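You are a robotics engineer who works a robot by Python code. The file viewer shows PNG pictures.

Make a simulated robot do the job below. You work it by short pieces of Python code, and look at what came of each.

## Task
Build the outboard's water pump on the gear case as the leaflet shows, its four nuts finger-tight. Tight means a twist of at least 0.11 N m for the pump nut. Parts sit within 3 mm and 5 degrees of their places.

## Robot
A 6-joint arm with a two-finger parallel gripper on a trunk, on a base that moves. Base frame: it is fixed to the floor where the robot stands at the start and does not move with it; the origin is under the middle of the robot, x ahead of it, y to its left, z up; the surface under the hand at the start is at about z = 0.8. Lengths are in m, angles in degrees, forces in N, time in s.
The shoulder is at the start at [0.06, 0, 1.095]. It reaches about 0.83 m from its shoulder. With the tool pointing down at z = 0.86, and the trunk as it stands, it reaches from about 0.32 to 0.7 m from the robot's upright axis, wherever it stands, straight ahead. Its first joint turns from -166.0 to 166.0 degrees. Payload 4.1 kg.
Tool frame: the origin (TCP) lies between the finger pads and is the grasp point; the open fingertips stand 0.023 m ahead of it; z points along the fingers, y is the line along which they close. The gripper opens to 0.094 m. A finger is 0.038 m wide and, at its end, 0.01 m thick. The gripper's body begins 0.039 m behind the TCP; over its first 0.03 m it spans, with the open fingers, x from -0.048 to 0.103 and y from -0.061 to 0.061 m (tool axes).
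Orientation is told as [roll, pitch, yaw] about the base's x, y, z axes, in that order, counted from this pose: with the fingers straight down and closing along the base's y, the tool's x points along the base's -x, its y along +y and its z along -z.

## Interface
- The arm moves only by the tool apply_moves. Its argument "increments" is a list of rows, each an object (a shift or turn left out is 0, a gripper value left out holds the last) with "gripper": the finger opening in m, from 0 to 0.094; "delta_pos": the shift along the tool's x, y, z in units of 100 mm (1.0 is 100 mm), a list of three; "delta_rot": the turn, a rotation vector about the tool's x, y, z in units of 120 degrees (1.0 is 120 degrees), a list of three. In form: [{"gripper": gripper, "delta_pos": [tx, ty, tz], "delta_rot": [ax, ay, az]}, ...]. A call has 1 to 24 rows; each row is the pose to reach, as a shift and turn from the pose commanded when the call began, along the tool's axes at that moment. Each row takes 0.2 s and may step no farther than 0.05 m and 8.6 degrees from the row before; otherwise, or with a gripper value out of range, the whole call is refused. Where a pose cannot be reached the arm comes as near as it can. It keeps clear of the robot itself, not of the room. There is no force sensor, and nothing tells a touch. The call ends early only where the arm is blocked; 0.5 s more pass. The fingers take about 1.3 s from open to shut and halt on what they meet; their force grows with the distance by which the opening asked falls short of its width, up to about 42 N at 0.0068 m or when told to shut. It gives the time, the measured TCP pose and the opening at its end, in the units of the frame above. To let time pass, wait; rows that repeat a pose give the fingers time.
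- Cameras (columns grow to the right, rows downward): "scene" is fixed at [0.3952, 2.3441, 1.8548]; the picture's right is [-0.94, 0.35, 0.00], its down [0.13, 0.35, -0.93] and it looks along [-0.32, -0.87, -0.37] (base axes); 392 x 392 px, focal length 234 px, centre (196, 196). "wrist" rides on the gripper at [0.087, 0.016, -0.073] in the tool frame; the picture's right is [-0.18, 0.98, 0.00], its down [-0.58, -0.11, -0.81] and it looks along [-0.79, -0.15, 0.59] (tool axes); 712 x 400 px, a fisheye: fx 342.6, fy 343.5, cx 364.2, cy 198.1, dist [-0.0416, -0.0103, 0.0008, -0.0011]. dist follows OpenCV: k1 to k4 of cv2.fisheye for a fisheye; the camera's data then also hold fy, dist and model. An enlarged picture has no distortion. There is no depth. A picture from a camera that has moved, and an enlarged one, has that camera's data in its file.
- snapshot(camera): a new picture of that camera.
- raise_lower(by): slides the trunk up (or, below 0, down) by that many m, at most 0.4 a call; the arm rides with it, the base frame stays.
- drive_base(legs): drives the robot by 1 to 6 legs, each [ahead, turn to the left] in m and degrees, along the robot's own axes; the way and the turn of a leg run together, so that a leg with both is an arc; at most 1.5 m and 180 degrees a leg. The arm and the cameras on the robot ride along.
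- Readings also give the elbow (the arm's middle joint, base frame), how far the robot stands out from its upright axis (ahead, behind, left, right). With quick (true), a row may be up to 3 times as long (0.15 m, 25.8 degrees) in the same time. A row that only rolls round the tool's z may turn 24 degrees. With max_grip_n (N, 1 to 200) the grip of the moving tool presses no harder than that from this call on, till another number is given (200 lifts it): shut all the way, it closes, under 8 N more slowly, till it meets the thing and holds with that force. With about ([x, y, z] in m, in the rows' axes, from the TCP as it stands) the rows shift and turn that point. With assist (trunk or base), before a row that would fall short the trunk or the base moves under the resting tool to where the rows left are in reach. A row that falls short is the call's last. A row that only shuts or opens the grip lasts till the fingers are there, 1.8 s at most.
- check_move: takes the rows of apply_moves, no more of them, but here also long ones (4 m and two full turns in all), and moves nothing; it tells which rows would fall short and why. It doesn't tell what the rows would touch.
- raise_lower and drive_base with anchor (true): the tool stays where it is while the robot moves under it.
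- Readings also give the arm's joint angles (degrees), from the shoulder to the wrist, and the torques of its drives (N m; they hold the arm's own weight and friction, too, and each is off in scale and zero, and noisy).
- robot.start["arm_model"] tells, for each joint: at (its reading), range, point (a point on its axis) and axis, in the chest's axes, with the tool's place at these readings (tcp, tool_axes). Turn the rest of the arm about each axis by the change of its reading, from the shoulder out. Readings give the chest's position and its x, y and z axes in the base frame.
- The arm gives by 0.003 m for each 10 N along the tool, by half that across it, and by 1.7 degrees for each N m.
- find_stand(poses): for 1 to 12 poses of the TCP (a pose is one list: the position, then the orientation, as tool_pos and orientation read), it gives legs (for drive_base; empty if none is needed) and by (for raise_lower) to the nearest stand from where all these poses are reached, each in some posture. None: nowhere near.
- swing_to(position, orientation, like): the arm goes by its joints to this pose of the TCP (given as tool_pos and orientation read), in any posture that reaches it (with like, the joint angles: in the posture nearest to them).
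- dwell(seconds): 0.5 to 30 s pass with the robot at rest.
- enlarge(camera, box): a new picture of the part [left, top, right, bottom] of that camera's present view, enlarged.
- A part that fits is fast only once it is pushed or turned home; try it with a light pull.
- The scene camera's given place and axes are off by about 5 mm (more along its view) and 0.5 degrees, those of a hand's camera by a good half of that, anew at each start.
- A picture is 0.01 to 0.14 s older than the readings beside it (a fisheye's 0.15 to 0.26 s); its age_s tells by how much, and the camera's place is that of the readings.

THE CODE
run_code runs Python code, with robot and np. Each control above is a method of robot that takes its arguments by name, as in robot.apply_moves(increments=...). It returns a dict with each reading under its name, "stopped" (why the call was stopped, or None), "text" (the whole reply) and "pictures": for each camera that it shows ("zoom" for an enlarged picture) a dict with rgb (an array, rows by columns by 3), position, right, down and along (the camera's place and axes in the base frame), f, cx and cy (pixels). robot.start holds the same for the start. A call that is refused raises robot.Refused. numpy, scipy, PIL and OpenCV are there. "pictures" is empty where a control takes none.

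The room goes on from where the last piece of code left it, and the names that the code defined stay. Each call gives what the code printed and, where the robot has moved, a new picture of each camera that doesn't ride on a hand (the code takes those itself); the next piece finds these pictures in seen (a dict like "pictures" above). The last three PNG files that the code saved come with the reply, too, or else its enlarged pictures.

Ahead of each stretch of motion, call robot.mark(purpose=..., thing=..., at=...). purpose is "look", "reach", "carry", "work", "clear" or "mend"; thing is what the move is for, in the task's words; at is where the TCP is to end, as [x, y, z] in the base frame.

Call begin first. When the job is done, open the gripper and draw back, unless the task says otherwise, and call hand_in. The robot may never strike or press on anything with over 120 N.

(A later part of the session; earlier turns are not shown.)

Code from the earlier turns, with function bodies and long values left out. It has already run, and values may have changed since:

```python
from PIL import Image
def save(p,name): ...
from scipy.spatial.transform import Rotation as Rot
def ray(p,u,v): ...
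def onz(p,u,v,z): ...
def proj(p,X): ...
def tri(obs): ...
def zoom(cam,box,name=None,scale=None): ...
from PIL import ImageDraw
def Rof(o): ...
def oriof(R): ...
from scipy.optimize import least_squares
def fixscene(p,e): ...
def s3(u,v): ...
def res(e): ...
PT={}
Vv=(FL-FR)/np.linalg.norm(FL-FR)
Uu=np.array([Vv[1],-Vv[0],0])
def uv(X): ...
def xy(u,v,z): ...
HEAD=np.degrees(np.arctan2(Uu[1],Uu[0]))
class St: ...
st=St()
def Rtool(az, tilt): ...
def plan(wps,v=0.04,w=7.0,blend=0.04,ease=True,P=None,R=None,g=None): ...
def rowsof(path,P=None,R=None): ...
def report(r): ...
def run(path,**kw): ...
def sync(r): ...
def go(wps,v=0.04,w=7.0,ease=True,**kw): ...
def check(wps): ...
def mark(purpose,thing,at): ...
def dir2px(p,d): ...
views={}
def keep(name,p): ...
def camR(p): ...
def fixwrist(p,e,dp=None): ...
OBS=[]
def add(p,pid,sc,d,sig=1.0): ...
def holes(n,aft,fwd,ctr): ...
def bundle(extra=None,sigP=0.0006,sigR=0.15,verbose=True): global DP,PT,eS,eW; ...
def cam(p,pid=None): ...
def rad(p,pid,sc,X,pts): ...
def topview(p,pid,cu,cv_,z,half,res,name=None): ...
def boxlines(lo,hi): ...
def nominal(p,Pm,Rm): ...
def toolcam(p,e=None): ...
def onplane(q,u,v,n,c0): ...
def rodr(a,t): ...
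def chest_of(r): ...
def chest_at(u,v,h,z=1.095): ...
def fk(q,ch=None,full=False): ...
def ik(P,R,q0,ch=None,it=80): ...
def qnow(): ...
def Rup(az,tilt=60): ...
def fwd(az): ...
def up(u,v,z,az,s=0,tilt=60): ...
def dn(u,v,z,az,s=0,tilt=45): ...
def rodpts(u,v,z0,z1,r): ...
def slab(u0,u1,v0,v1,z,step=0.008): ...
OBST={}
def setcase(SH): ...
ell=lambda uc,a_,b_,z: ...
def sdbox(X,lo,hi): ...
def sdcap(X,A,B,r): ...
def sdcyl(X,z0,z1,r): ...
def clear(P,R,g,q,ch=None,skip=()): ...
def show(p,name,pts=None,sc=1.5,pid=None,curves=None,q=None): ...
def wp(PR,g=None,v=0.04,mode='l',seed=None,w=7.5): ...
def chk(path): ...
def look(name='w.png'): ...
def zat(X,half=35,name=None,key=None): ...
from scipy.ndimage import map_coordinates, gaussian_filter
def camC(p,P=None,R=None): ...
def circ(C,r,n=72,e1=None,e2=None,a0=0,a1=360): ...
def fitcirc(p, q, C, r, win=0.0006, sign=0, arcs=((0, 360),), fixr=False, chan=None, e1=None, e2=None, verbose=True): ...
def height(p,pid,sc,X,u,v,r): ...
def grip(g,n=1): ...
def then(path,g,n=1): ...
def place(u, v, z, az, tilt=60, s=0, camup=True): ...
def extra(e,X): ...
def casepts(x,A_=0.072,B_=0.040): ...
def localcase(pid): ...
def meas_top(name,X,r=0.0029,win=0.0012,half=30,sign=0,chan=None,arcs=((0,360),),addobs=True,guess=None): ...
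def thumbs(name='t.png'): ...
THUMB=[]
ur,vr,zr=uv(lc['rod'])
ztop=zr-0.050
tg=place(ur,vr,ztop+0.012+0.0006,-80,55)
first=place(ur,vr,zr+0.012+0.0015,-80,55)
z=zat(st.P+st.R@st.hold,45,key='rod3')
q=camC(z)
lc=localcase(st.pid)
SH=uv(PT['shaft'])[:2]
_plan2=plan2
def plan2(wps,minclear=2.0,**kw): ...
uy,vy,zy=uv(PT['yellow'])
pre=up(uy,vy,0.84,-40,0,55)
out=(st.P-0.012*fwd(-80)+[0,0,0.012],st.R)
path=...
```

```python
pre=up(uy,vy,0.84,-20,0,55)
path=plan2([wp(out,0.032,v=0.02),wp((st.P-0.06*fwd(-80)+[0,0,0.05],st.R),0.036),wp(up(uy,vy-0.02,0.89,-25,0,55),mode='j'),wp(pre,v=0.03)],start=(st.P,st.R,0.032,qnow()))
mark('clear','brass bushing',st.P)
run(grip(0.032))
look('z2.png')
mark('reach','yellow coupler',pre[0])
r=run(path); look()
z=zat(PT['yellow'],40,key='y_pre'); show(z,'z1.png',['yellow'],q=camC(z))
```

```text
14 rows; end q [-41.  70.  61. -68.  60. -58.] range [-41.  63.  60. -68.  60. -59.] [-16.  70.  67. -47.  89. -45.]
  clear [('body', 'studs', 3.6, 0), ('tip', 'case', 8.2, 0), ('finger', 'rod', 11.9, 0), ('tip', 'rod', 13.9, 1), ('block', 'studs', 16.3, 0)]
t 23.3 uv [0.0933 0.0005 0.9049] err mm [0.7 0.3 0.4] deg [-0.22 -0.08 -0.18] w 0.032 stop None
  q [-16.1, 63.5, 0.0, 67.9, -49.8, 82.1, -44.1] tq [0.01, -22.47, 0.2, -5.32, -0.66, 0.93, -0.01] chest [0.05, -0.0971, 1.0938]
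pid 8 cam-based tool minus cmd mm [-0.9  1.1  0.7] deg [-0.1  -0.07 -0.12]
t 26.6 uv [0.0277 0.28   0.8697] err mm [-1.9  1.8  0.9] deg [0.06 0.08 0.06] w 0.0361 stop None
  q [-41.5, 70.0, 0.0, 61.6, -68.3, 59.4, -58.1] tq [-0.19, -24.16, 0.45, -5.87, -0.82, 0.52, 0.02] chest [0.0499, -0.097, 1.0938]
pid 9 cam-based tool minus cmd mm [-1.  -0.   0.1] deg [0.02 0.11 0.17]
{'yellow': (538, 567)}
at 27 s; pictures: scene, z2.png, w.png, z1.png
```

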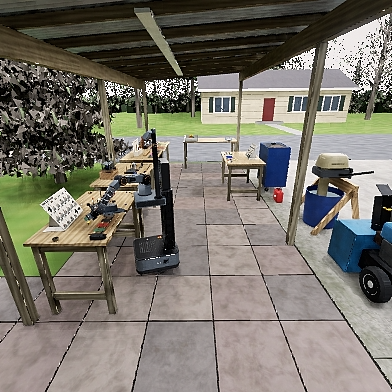

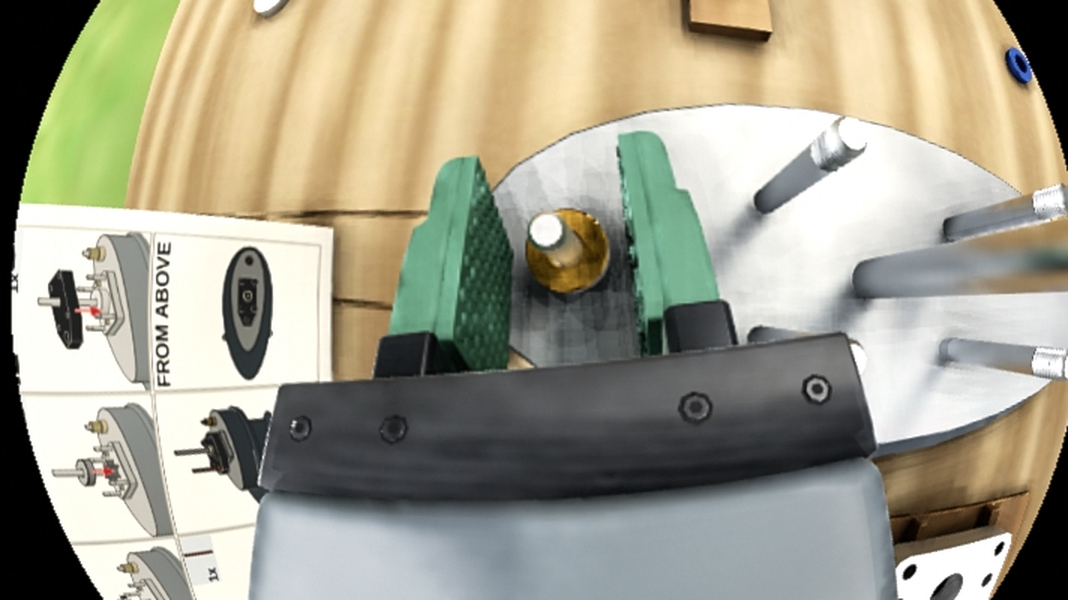

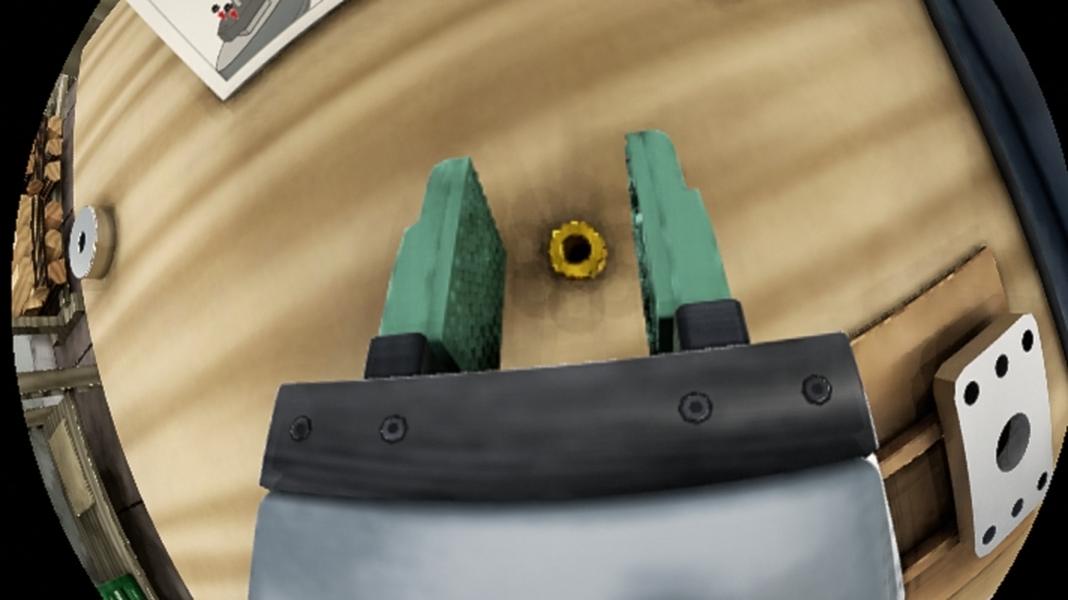

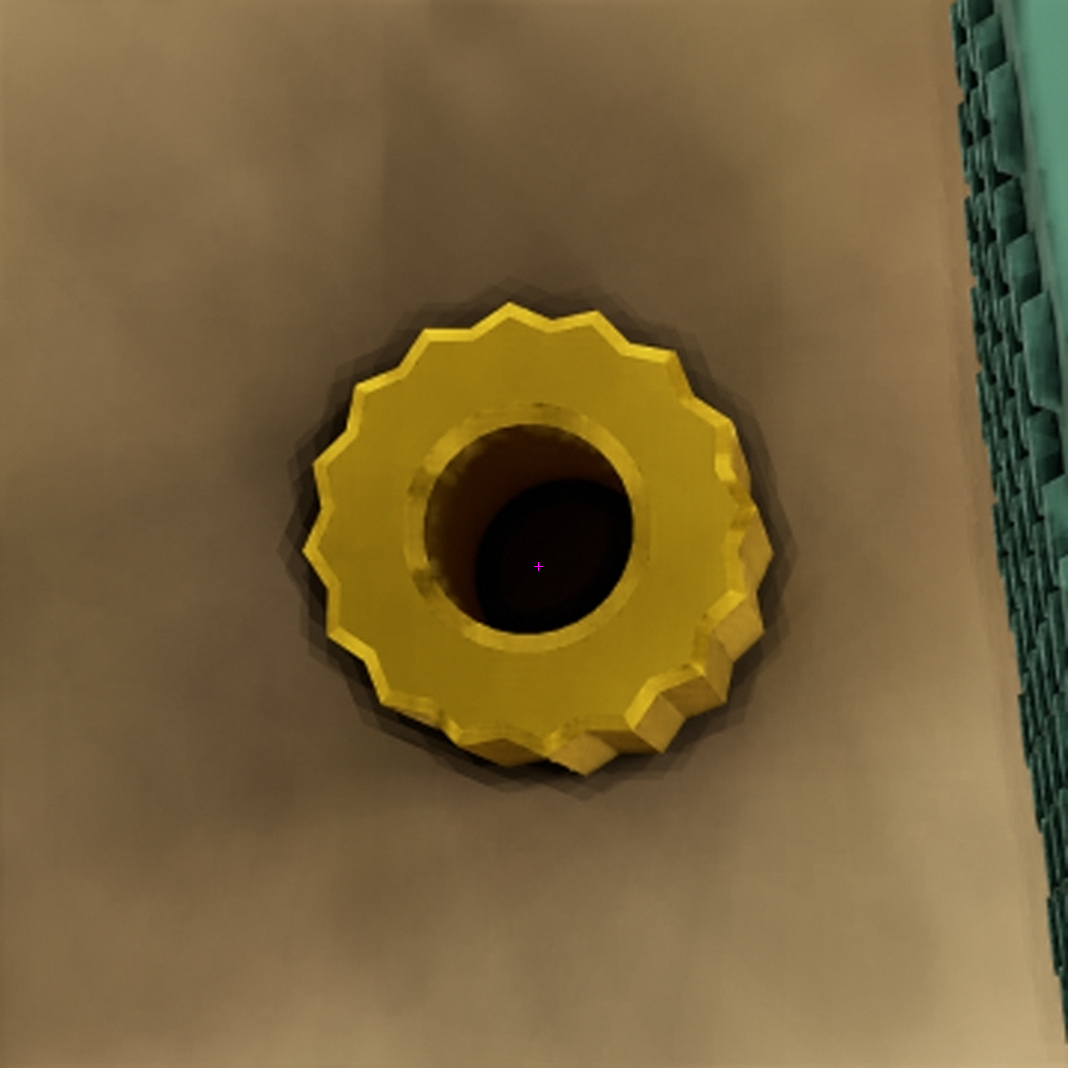

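```python
z=views['y_pre']; q=camC(z); C,ry=fitcirc(z,q,onz(q,529/1.5,529/1.5,0.8185),0.0045,sign=1,win=0.0004)
add(z,z['pid'],1,{'yellow':proj(q,C)},1.0)
zb_=zat(PT['base_c'],70,key='y_base'); show(zb_,'z2.png',[k for k in PT if k.startswith('base')])
uy,vy,_=uv(C); gp=up(uy,vy,0.8055,-20,-0.001,55)
mark('reach','yellow coupler',gp[0])
r=run(then(plan2([wp(gp,0.032,v=0.02)],skip=('yellow',)),0.0135)); look()
z=zat(C,32,key='y_grip'); q=camC(z); C1,r1=fitcirc(z,q,C,ry,win=0.001,sign=1); show(z,'z1.png',q=q,curves=[circ(C1,r1,36)])
st.hold=st.R.T@(C1-st.P); print(st.hold*1000)
```

```text
circle [ 38.68 275.21 818.5 ] dia 8.8 n 118 mad mm 0.008
{'base': (714, 202), 'base_c': (728, 195), 'base_aR': (908, 309), 'base_aM': (813, 339), 'base_aL': (719, 367), 'base_fR': (736, 22), 'base_fM': (648, 55), 'base_fL': (562, 88)}
4 rows; end q [-41.  76.  57. -69.  59. -57.] range [-41.  71.  57. -69.  59. -58.] [-41.  76.  61. -68.  60. -57.]
  clear [('tip', 'bench', 5.5, 3), ('bump', 'bench', 17.3, 3), ('bump', 'red', 22.8, 3), ('body', 'bench', 30.2, 3), ('flange', 'red', 34.1, 3)]
t 28.6 uv [0.032  0.2799 0.8355] err mm [-0.2  2.3  1.2] deg [0.06 0.08 0.16] w 0.018 stop None
  q [-41.3, 75.2, 0.0, 57.6, -69.1, 58.8, -56.9] tq [-0.56, -23.2, 0.29, -6.22, -0.64, 0.59, -0.01] chest [0.0499, -0.0971, 1.0938]
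pid 10 cam-based tool minus cmd mm [-0.5  0.6  0.4] deg [0.03 0.12 0.11]
circle [ 39.49 275.06 818.5 ] dia 8.8 n 92 mad mm 0.012
[-8.4578 -0.1398 15.391 ]
at 29 s; pictures: scene, z2.png, w.png, z1.png
```

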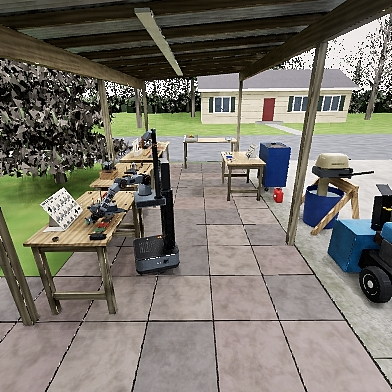

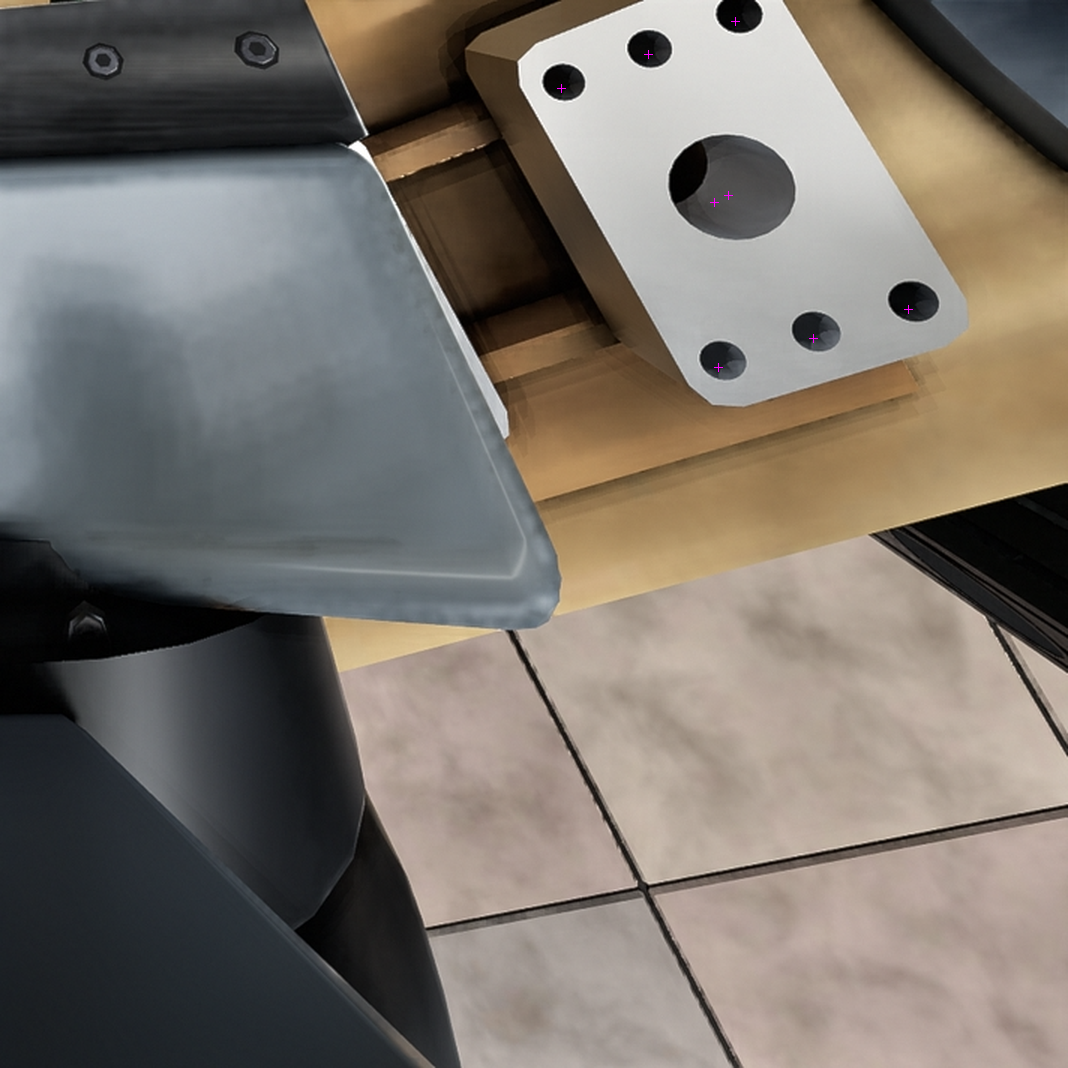

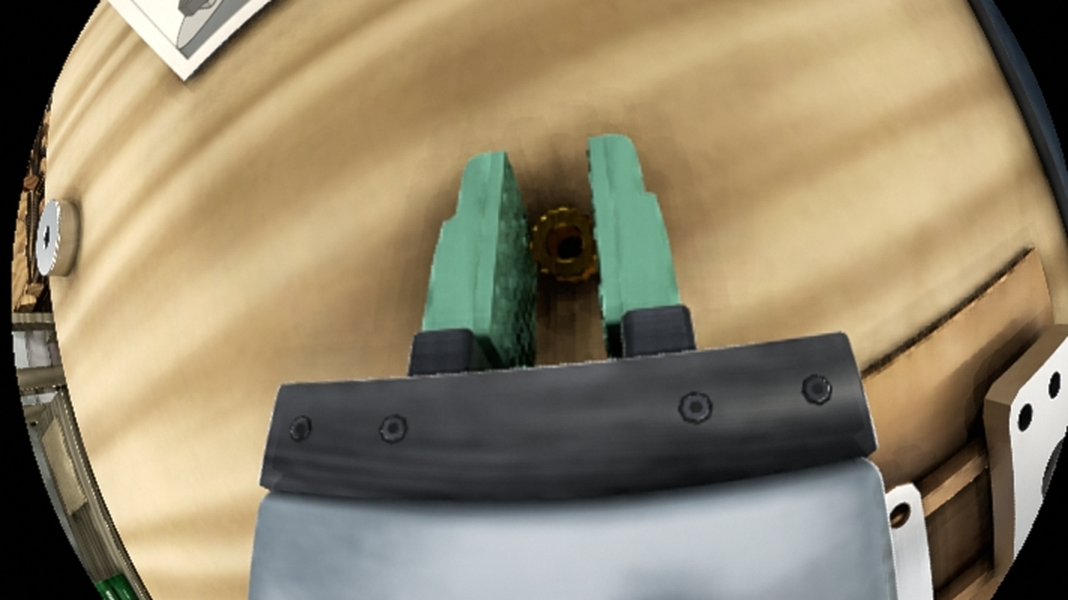

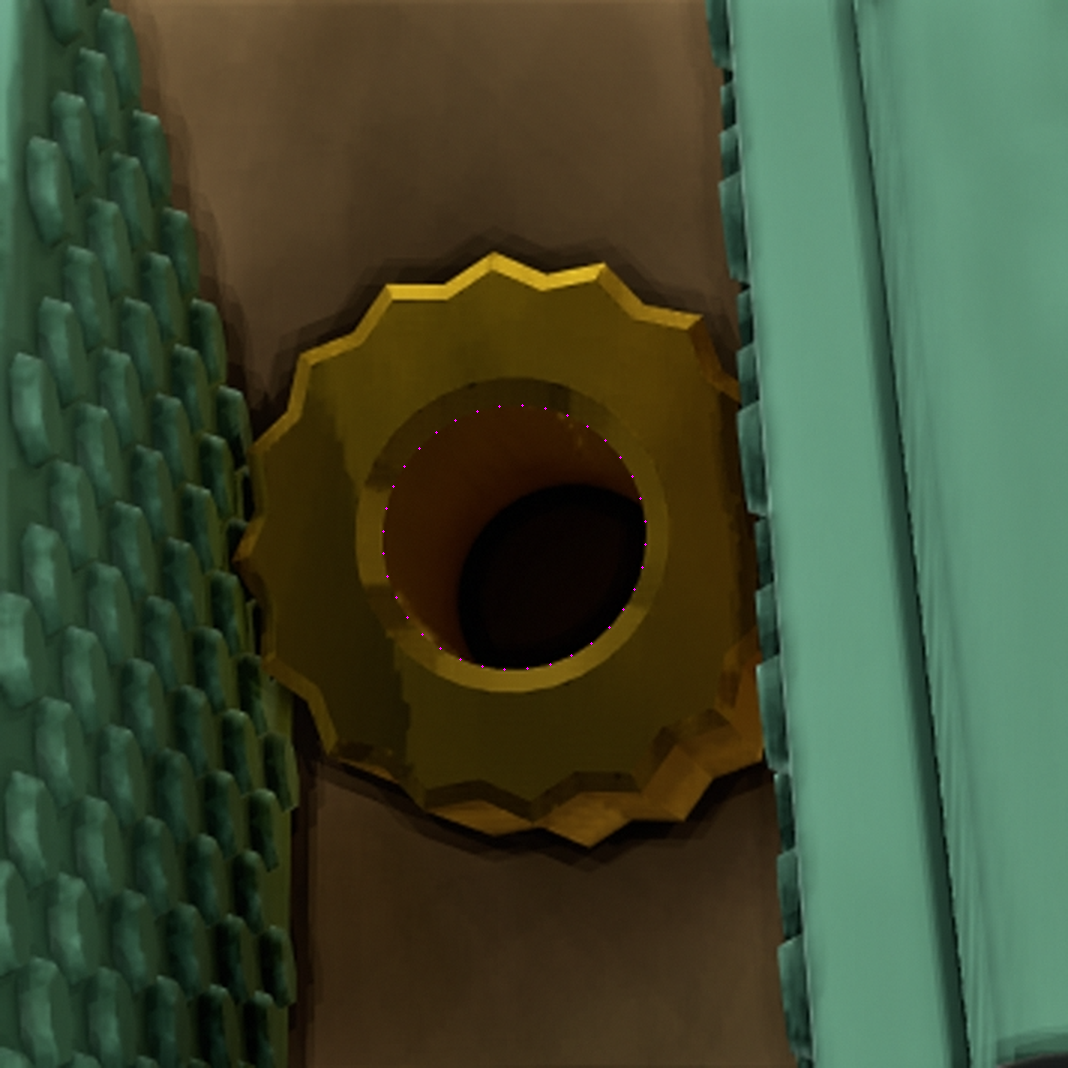

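```python
add(views['y_base'],views['y_base']['pid'],1.5,{'base_fM':(649,48),'base_fL':(564,81),'base_c':(732,187),'base_aR':(913,301),'base_aM':(816,331),'base_aL':(723,359)},1.0)
del OBST['yellow']; OBST['rod']+=rodpts(SH[0]+0.092,SH[1],0.872,0.88,0.011)
lc=casepts([0.00193,-0.0052,0.9372,-0.33],*st.pat[:2]); ur,vr,zr=uv(lc['rod'])
tg=place(ur,vr,zr+0.019+0.004,-80,55)
path=plan2([wp(place(uy,vy,0.87,-20,55),v=0.03),wp(place(ur-0.008,vr+0.035,0.985,-80,55),mode='j'),wp(place(ur,vr+0.002,0.965,-80,55),v=0.025),wp(tg,v=0.015)])
mark('carry','yellow coupler',tg[0]); r=run(path); look()
for k in ('sFR','sNL','sNR'): meas_top(k,lc[k],win=0.0018)
lc=localcase(st.pid)
z=zat(st.P+st.R@st.hold,32,key='y_rod'); q=camC(z); C1,r1=fitcirc(z,q,st.P+st.R@st.hold,ry,win=0.0004,sign=0); show(z,'z1.png',q=q,curves=[circ(lc['rod'],0.0029,36),circ(C1,r1,36)])
print('rod',uv(lc['rod'])*1000); thumbs()
```

```text
15 rows; end q [-16.  57.  70. -49.  85. -48.] range [-41.  55.  58. -69.  59. -59.] [-16.  74.  70. -48.  89. -48.]
  clear [('tip', 'rod', 10.2, 14), ('tip', 'bench', 13.5, 0), ('bump', 'bench', 25.3, 0), ('finger', 'rod', 26.2, 14), ('bump', 'red', 29.3, 0)]
t 31.9 uv [0.0912 0.0019 0.962 ] err mm [-1.  -0.   0.5] deg [-0.05  0.3   0.05] w 0.0181 stop None
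  q [-16.3, 56.7, 0.0, 70.2, -49.2, 85.1, -47.9] tq [-0.19, -22.29, 0.13, -5.65, -0.8, 0.58, 0.02] chest [0.0499, -0.0971, 1.0938]
pid 11 cam-based tool minus cmd mm [-0.2 -0.1  0.5] deg [-0.04  0.3   0.08]
sFR [ 37.87 -24.53 937.2 ] dia 5.87 moved [0.09 0.83]
sNL [-33.04  15.62 937.2 ] dia 5.82 moved [0.88 0.66]
sNR [-33.25 -23.95 937.2 ] dia 5.83 moved [0.9  0.99]
local case [  1.68  -4.61 935.78] -0.47 res px [-0.2  0.3 -0.5 -0.7  1.   0.3 -0.4]
circle [ 93.7   -5.72 945.69] dia 8.8 n 97 mad mm 0.011
rod [ 93.4461  -5.3655 921.2754]
at 32 s; pictures: scene, w.png, z1.png, t.png
```

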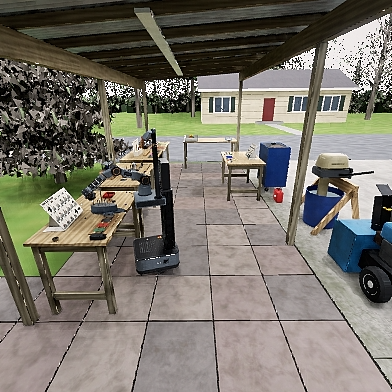

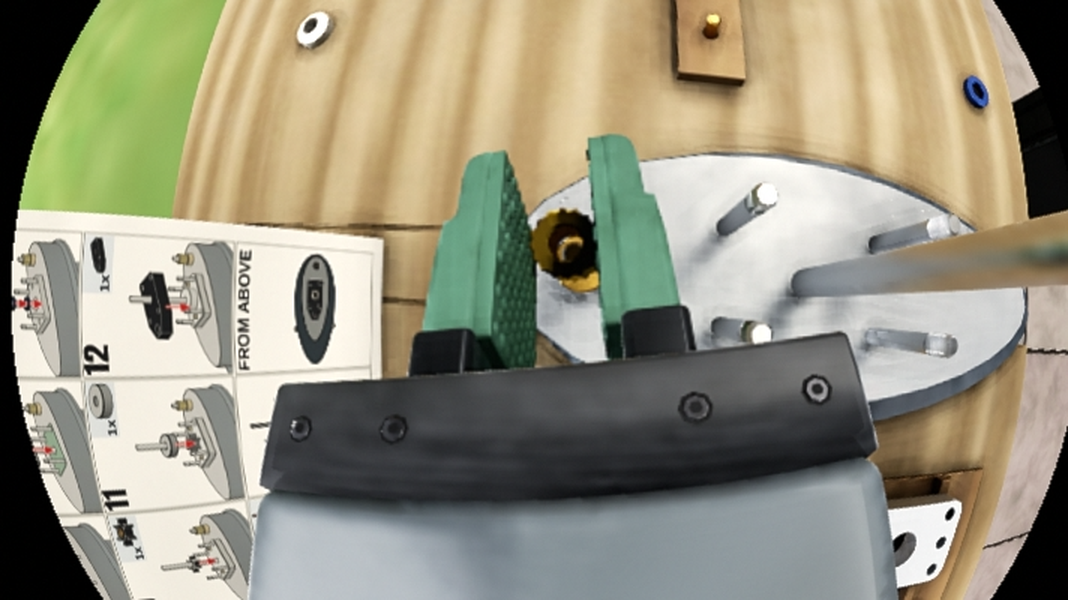

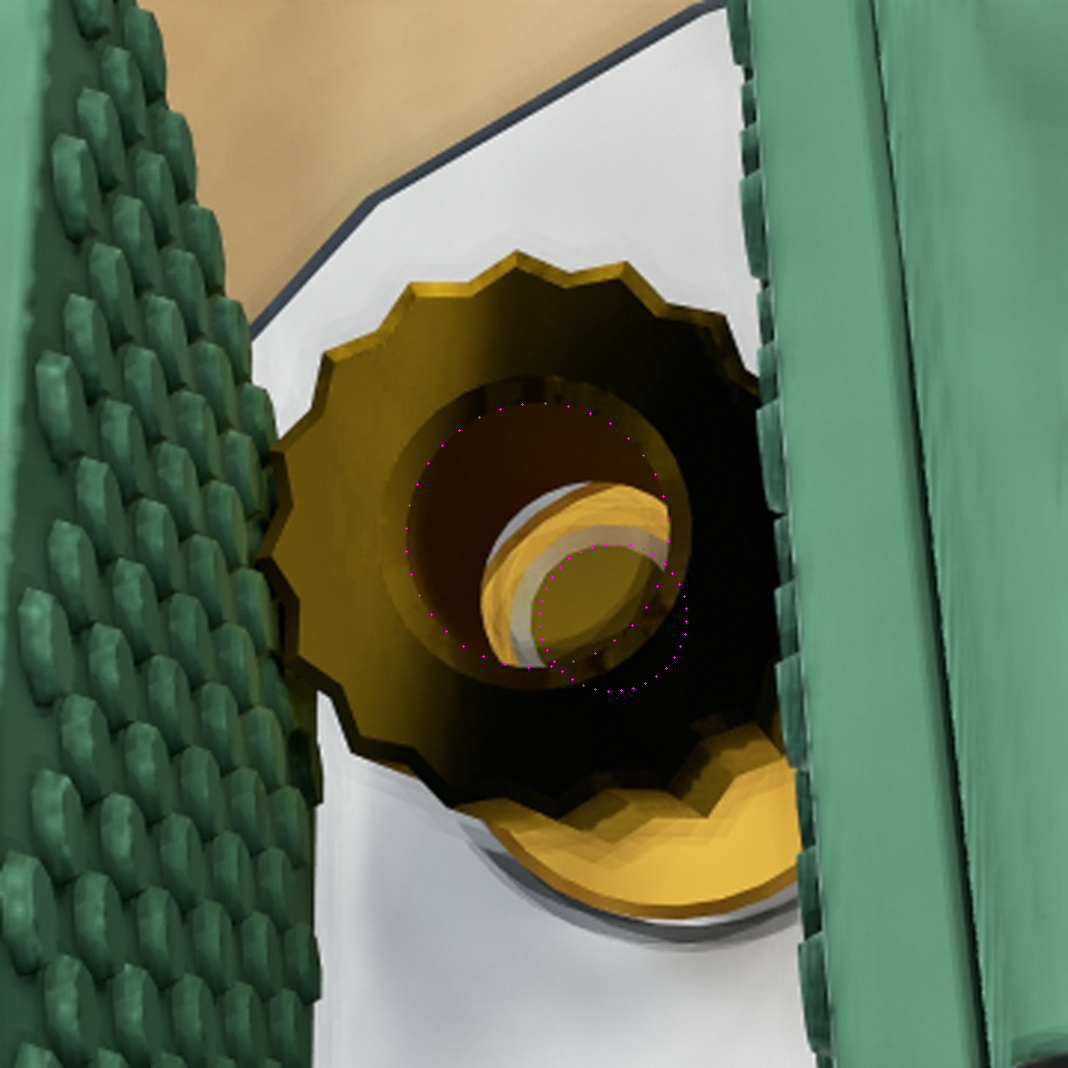

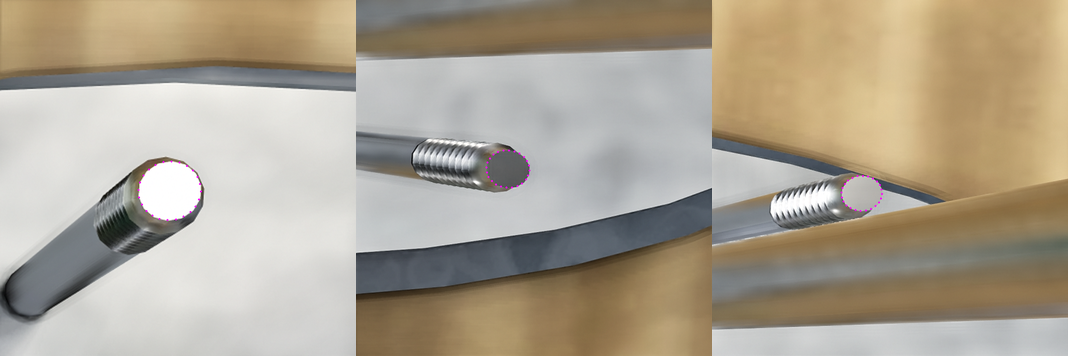

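```python
ur,vr,zr=0.0938,-0.0055,0.9214
tg=place(ur,vr,zr-0.038+0.0187+0.0006,-80,55)
path=plan2([wp(place(ur,vr,zr+0.014,-80,55),v=0.007),wp(tg,v=0.014)],skip=('rod',))
mark('carry','yellow coupler',tg[0]); r=run(path); look('z2.png')
z=zat(st.P+st.R@st.hold,40,key='y_in'); q=camC(z); show(z,'z1.png',q=q,curves=[circ(xy(ur,vr,zr),0.0029,36),circ(st.P+st.R@st.hold,ry,36)])
```

```text
6 rows; end q [-16.  62.  68. -49.  83. -45.] range [-16.  57.  68. -49.  83. -48.] [-16.  62.  70. -49.  85. -45.]
  clear [('body', 'studs', 7.1, 5), ('tip', 'case', 17.7, 5), ('block', 'studs', 25.7, 4), ('finger', 'studs', 28.0, 2), ('bump', 'case', 30.7, 5)]
t 33.3 uv [0.0926 0.0032 0.9261] err mm [0.3 1.1 7.6] deg [-0.08  0.13  0.1 ] w 0.0181 stop None
  q [-16.3, 61.5, 0.0, 68.3, -49.5, 83.3, -45.7] tq [-1.09, -13.9, 0.07, -3.35, 0.64, -0.86, 0.05] chest [0.0487, -0.098, 1.0945]
pid 12 cam-based tool minus cmd mm [-0.3  1.1  5.9] deg [-0.14  0.24  0.1 ]
at 33 s; pictures: scene, z2.png, z1.png
```

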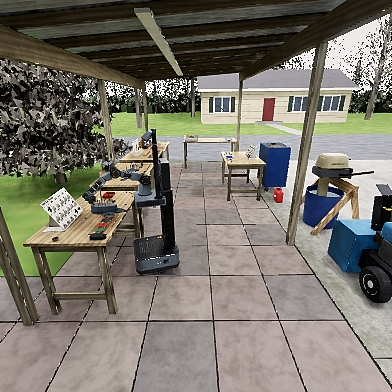

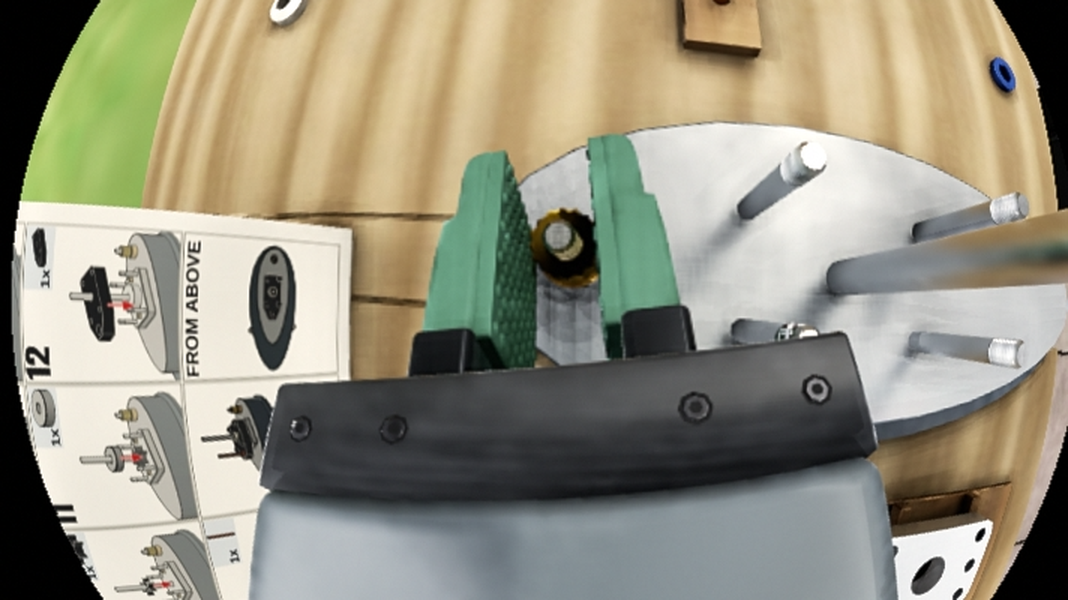

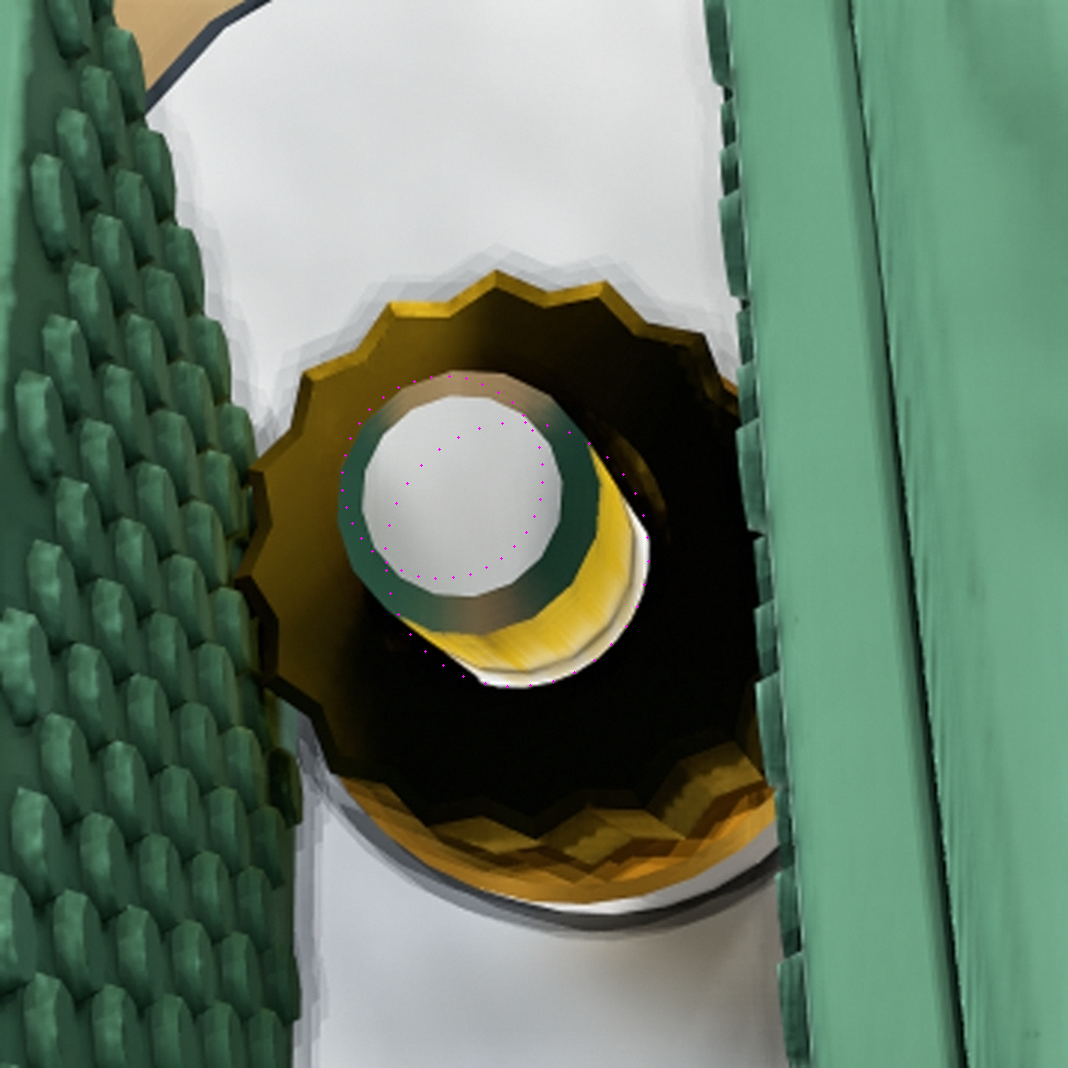

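```python
for k in ('rod','sFR','sNL','sNR'): meas_top(k,lc[k]-[0,0,0.005],win=0.002)
lc=localcase(st.pid); print('rod',uv(lc['rod'])*1000,'bore rim',uv(st.P+st.R@st.hold)*1000); thumbs()
# length of the bores from the apparent size and place of their lower rims
for key,top,rr,arc in (('y_grip',0.8185,0.0044,None),('y_pre',0.8185,0.0044,None),('brass_grip',0.8125,0.0044,None),('brass_pre',0.8125,0.0044,None)):
    z=views[key]; q=camC(z); img=gaussian_filter(z['rgb'].astype(float).mean(2),1)
    Ct={'y_grip':xy(.03949,.27506,top),'y_pre':xy(.03868,.27521,top),'brass_grip':xy(.30056,-.41445,top),'brass_pre':xy(.30122,-.4152,top)}[key]
    Ct,_=fitcirc(z,q,Ct,0.0044 if key[0]=='y' else 0.0052,sign=1,verbose=False)
    d=(Ct-q['position'])*[1,1,0]; d/=np.linalg.norm(d); e2=np.cross([0,0,1],d); Ls=np.arange(0.006,0.028,0.0001)
    prof=[]
    for L_ in Ls:
        px=proj(q,circ(Ct-[0,0,L_],rr,15,d,e2,-30,30))-0.5; prof.append(map_coordinates(img,[px[:,1],px[:,0]],order=1).mean())
    g_=np.gradient(np.log(np.array(prof)+3)); print(key,'lower rim is',Ls[g_.argmin()].round(4),'below')
S=zoom('scene',[88,196,112,220],'z2.png',2)
```

```text
rod [ 93.9   -5.64 916.28] dia 5.99 moved [ 0.45 -0.28]
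sFR [ 37.09 -25.41 930.78] dia 5.99 moved [-0.39 -0.55]
sNL [-35.27  15.68 930.78] dia 5.95 moved [-1.15  0.04]
sNR [-35.55 -24.7  930.78] dia 5.94 moved [-1.1  -0.44]
local case [  1.89  -4.67 932.07] -0.53 res px [ 1.6 -0.7 -2.3  0.6  0.6  0.1  1.7 -0.1 -0.6]
rod [ 93.6537  -5.5159 917.5653] bore rim [ 93.8  -5.5 902.7]
y_grip lower rim is 0.0201 below
y_pre lower rim is 0.0203 below
brass_grip lower rim is 0.0139 below
brass_pre lower rim is 0.0134 below
at 33 s; pictures: t.png, z2.png
```

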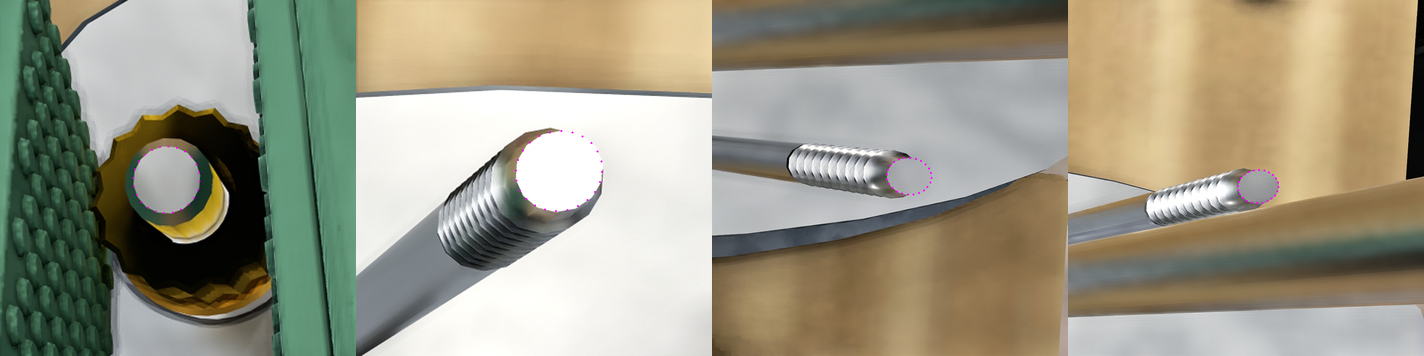

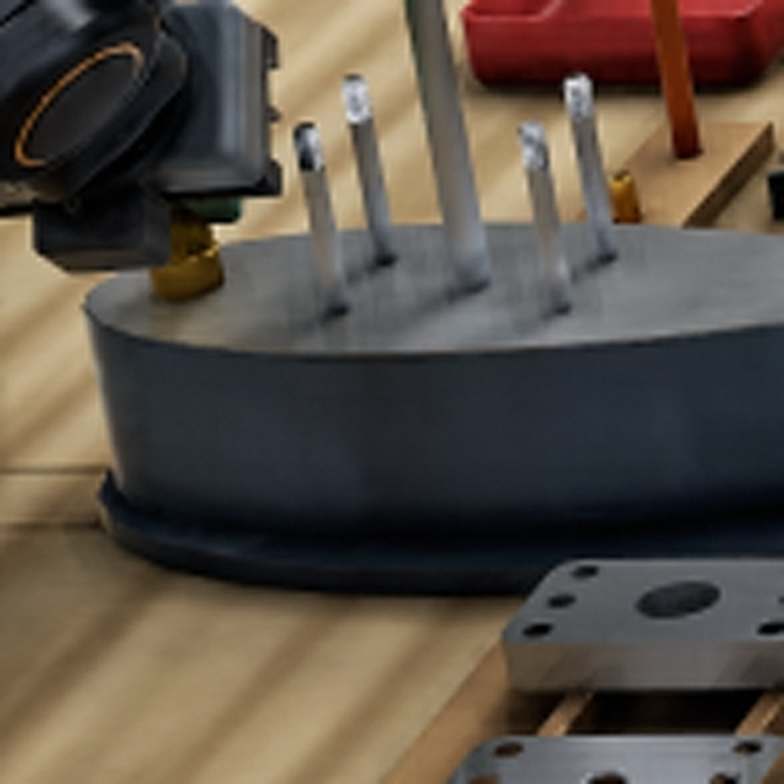

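```python
ZT=0.798
OBST['rod']+=rodpts(SH[0]+0.092,SH[1],0.885,0.905,0.009)
ug,vg,zg=uv(PT['green_c']); yawg=np.degrees(np.arctan2(*((uv(PT['green_fR'])+uv(PT['green_fL'])-uv(PT['green_aR'])-uv(PT['green_aL']))[1::-1]))); print(ug,vg,zg,yawg)
P1=st.P+[0,0,0.004]
pre=up(ug,vg,0.845,yawg,0.008,60)
path=plan2([wp((P1-0.012*fwd(-80)+[0,0,0.012],st.R),0.03,v=0.02),wp((P1-0.06*fwd(-80)+[0,0,0.04],st.R),0.068),wp(up(ug+0.01,vg-0.03,0.91,-8,0.008,60),mode='j'),wp(pre,v=0.03)],start=(P1,st.R,0.03,qnow()))
mark('clear','yellow coupler',P1); run([(P1,st.R,0.03),(P1,st.R,0.03)]+path[:0])
mark('reach','green gasket',pre[0]); r=run(path); look()
z=zat(PT['green_c'],130,key='g_pre'); show(z,'z1.png',[k for k in PT if k.startswith('green')],q=camC(z))
```

```text
-0.11624937640426346 0.4172047292960632 0.8167439373667783 -0.410720185995248
17 rows; end q [-61.  75.  53. -71.  64. -60.] range [-61.  61.  53. -71.  64. -60.] [-17.  75.  68. -47.  90. -46.]
  clear [('finger', 'studs', 0.7, 1), ('tip', 'studs', 3.9, 1), ('tip', 'rod', 5.8, 0), ('finger', 'rod', 14.2, 0), ('body', 'studs', 14.5, 0)]
Traceback (most recent call last):
  File "code34", line 7, in <module>
    path=plan2([wp((P1-0.012*fwd(-80)+[0,0,0.012],st.R),0.03,v=0.02),wp((P1-0.06*fwd(-80)+[0,0,0.04],st.R),0.068),wp(up(ug+0.01,vg-0.03,0.91,-8,0.008,60),mode='j'),wp(pre,v=0.03)],start=(P1,st.R,0.03,qnow()))
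  File "code28", line 18, in plan2
    assert not bad,bad
           ^^^^^^^
AssertionError: [(('finger', 'studs'), (0.7, 1))]
at 33 s; pictures: none, as the robot has not moved
```

```python
path=plan2([wp((P1-0.012*fwd(-80)+[0,0,0.012],st.R),0.03,v=0.02),wp((P1-0.06*fwd(-80)+[0,0,0.04],st.R),0.03),wp(up(ug+0.01,vg-0.03,0.91,-8,0.008,60),0.068,mode='j'),wp(pre,v=0.03)],start=(P1,st.R,0.03,qnow()))
mark('clear','yellow coupler',P1); run([(P1,st.R,0.03)])
mark('reach','green gasket',pre[0]); r=run(path); look()
z=zat(PT['green_c'],130,key='g_pre'); show(z,'z1.png',[k for k in PT if k.startswith('green')],q=camC(z))
```

```text
17 rows; end q [-61.  75.  53. -71.  64. -60.] range [-61.  61.  53. -71.  64. -60.] [-17.  75.  68. -47.  90. -46.]
  clear [('tip', 'rod', 5.8, 0), ('finger', 'rod', 14.2, 0), ('body', 'studs', 14.5, 0), ('block', 'studs', 18.0, 0), ('finger', 'studs', 19.7, 1)]
t 34.1 uv [0.0913 0.0022 0.9223] err mm [-1.   0.1 -0.2] deg [ 0.31  0.06 -0.  ] w 0.0298 stop None
  q [-16.2, 61.1, 0.0, 69.0, -49.3, 82.6, -45.4] tq [-0.05, -22.45, 0.38, -5.21, -0.7, 0.64, 0.02] chest [0.0502, -0.0976, 1.0959]
t 37.9 uv [-0.1363  0.4181  0.8725] err mm [-1.6  0.8 -0.5] deg [0.03 0.09 0.17] w 0.0679 stop None
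  q [-61.3, 75.1, 0.0, 52.8, -71.1, 63.7, -59.7] tq [-0.4, -24.68, 0.0, -6.0, -0.87, 0.52, 0.06] chest [0.0503, -0.0975, 1.096]
pid 13 cam-based tool minus cmd mm [-2.   0.7  1.2] deg [-0.28  0.06 -0.05]
{'green_c': (506, 590), 'green_aR': (673, 822), 'green_aL': (395, 848), 'green_fR': (616, 336), 'green_fL': (354, 377)}
at 38 s; pictures: scene, w.png, z1.png
```

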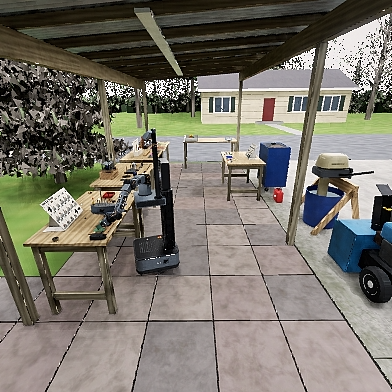

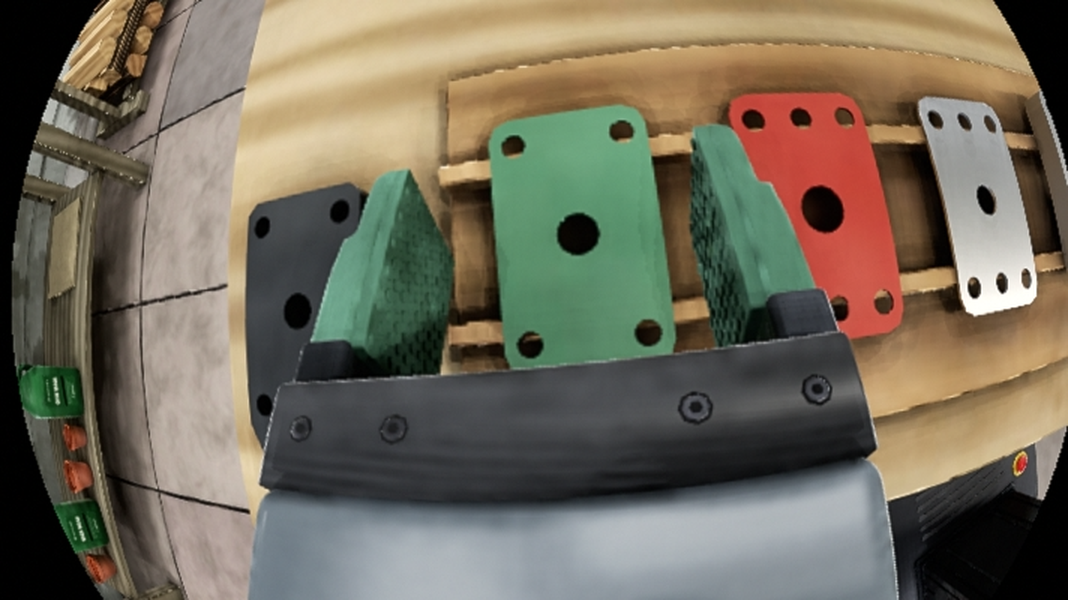

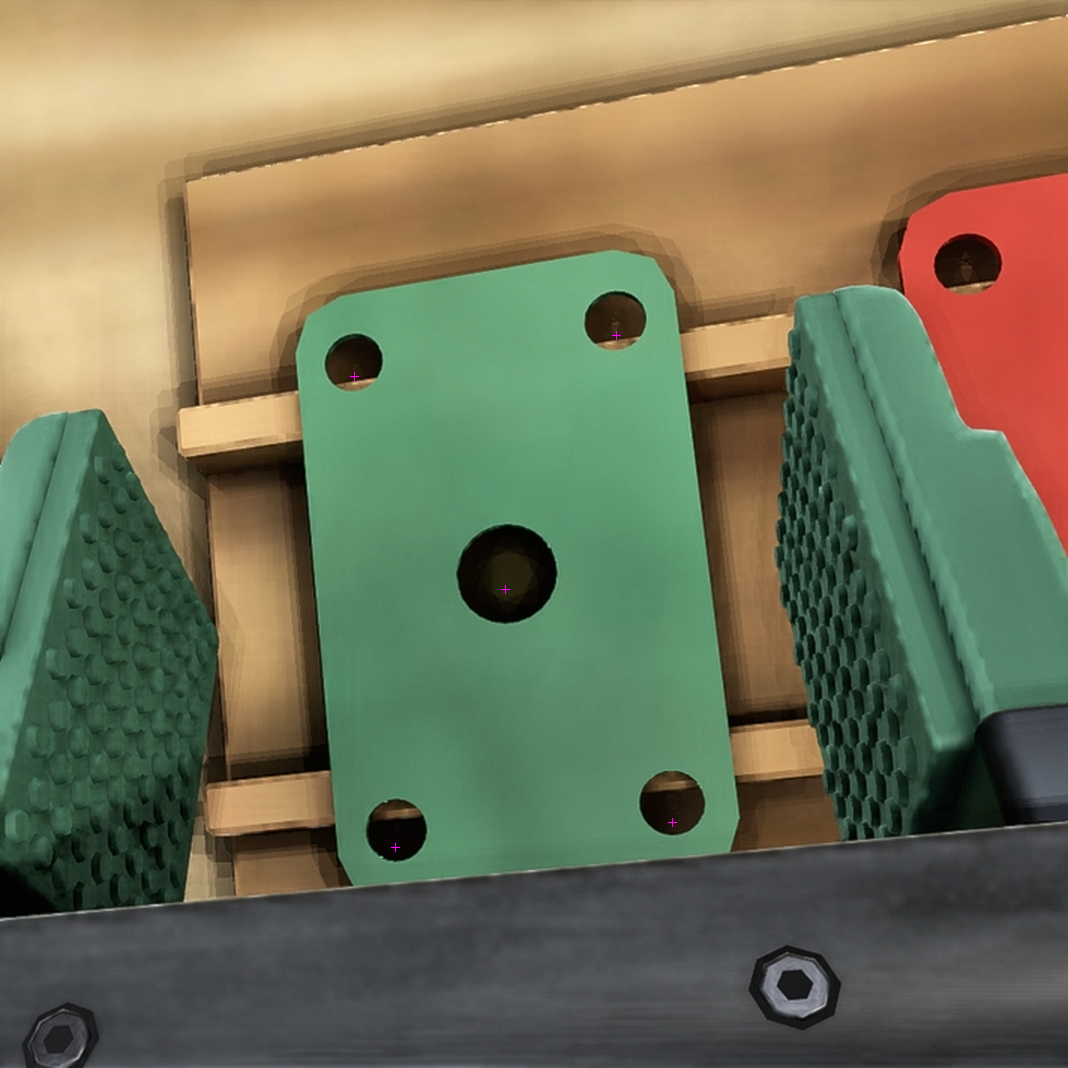

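```python
A_,B_=0.072,0.040
HOLES={'c':(0,0),'aR':(-1,-1),'aL':(-1,1),'fR':(1,-1),'fL':(1,1),'aM':(-1,0),'fM':(1,0)}
def platepose(x):
    R=Rot.from_euler('z',HEAD+x[3],degrees=True).as_matrix()@Rot.from_euler('yx',[x[4],x[5]],degrees=True).as_matrix(); return xy(*x[:3]),R
def holept(x,k):
    c0,R=platepose(x); return c0+R@[HOLES[k][0]*A_/2,HOLES[k][1]*B_/2,0]
def platefit(name,x0,keys,rc,rh=0.0045,win=0.003,tilt=False,chan=None,sign=0,addobs=False,arcs={}):
    ob=[]; x0=np.array(x0,float)
    for k in keys:
        n0=len(OBS); C,rr=meas_top(name+'_'+k,holept(x0,k),r=rc if k=='c' else rh,win=win,half=32 if k!='c' else 45,chan=chan,sign=sign,arcs=arcs.get(k,((0,360),))); ob.append((k,OBS[-1]))
        if not addobs: OBS.pop()
    def f(x): return np.concatenate([proj(camC(o[0]),holept(x,k))-[o[3],o[4]] for k,o in ob]+[(x[4:]-x0[4:])/(3 if tilt else 0.02)])
    s=least_squares(f,x0,x_scale=[1e-3]*3+[1]*3); print(name,'pose',(s.x[:3]*1000).round(2),s.x[3:].round(2),'res',s.fun.round(1)); return s.x
xg=platefit('green',[ug+0.0022,vg,zg,yawg,0,0],['c','aR','aL','fR','fL'],0.0072,chan=(-1,1,0),addobs=True)
ur_,vr_,zr_=uv(PT['red_c']); xr=platefit('red',[ur_+0.002,vr_,zr_,0,0,0],['c','aR','fR','fL','fM'],0.0088,chan=(1,-1,0),addobs=True)
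thumbs()
q=camC(views['g_pre']); zrail=xg[2]-0.0015
print('rails',[(uv(onz(q,u/1.5,v/1.5,zrail))*1000).round(1) for u,v in ((215,784),(215,835),(780,724),(780,778),(190,410),(190,456),(740,320),(740,372))])
```

```text
green_c [-114.01  416.8   816.74] dia 14.45 moved [ 0.04 -0.41]
green_aR [-149.83  397.09  816.74] dia 9.06 moved [ 0.36 -0.38]
green_aL [-149.63  436.93  816.74] dia 9.07 moved [ 0.28 -0.53]
green_fR [-78.01 396.7  816.74] dia 9.1 moved [ 0.19 -0.25]
green_fL [-77.81 436.6  816.74] dia 9.09 moved [ 0.1  -0.35]
green pose [-113.74  416.86  816.27] [-0.29 -0.   -0.  ] res [-0.6 -2.2  0.5  0.4 -0.2  0.5  0.1  0.7  0.2  0.6 -0.1 -0. ]
red_c [-114.33  327.1   816.83] dia 17.8 moved [0.9 0.4]
red_aR [-150.25  307.43  816.83] dia 9.07 moved [0.98 0.72]
red_fR [-78.49 306.97 816.83] dia 9.09 moved [0.74 0.27]
red_fL [-78.33 346.84 816.83] dia 9.11 moved [0.9  0.14]
red_fM [-78.38 326.92 816.83] dia 9.09 moved [0.85 0.22]
red pose [-114.13  326.83  816.2 ] [-0.33 -0.   -0.  ] res [-0.4 -0.5  0.3  0.1 -0.1  0.4 -0.1 -0.4  0.2  0.4 -0.1 -0. ]
rails [array([-139.7,  464.6,  814.8]), array([-147.5,  465.2,  814.8]), array([-140.3,  380.7,  814.8]), array([-147.9,  381.7,  814.8]), array([-80.3, 463.9, 814.8]), array([-87.8, 464.5, 814.8]), array([-80.2, 378.6, 814.8]), array([-88.1, 379.6, 814.8])]
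at 38 s; pictures: t.png
```

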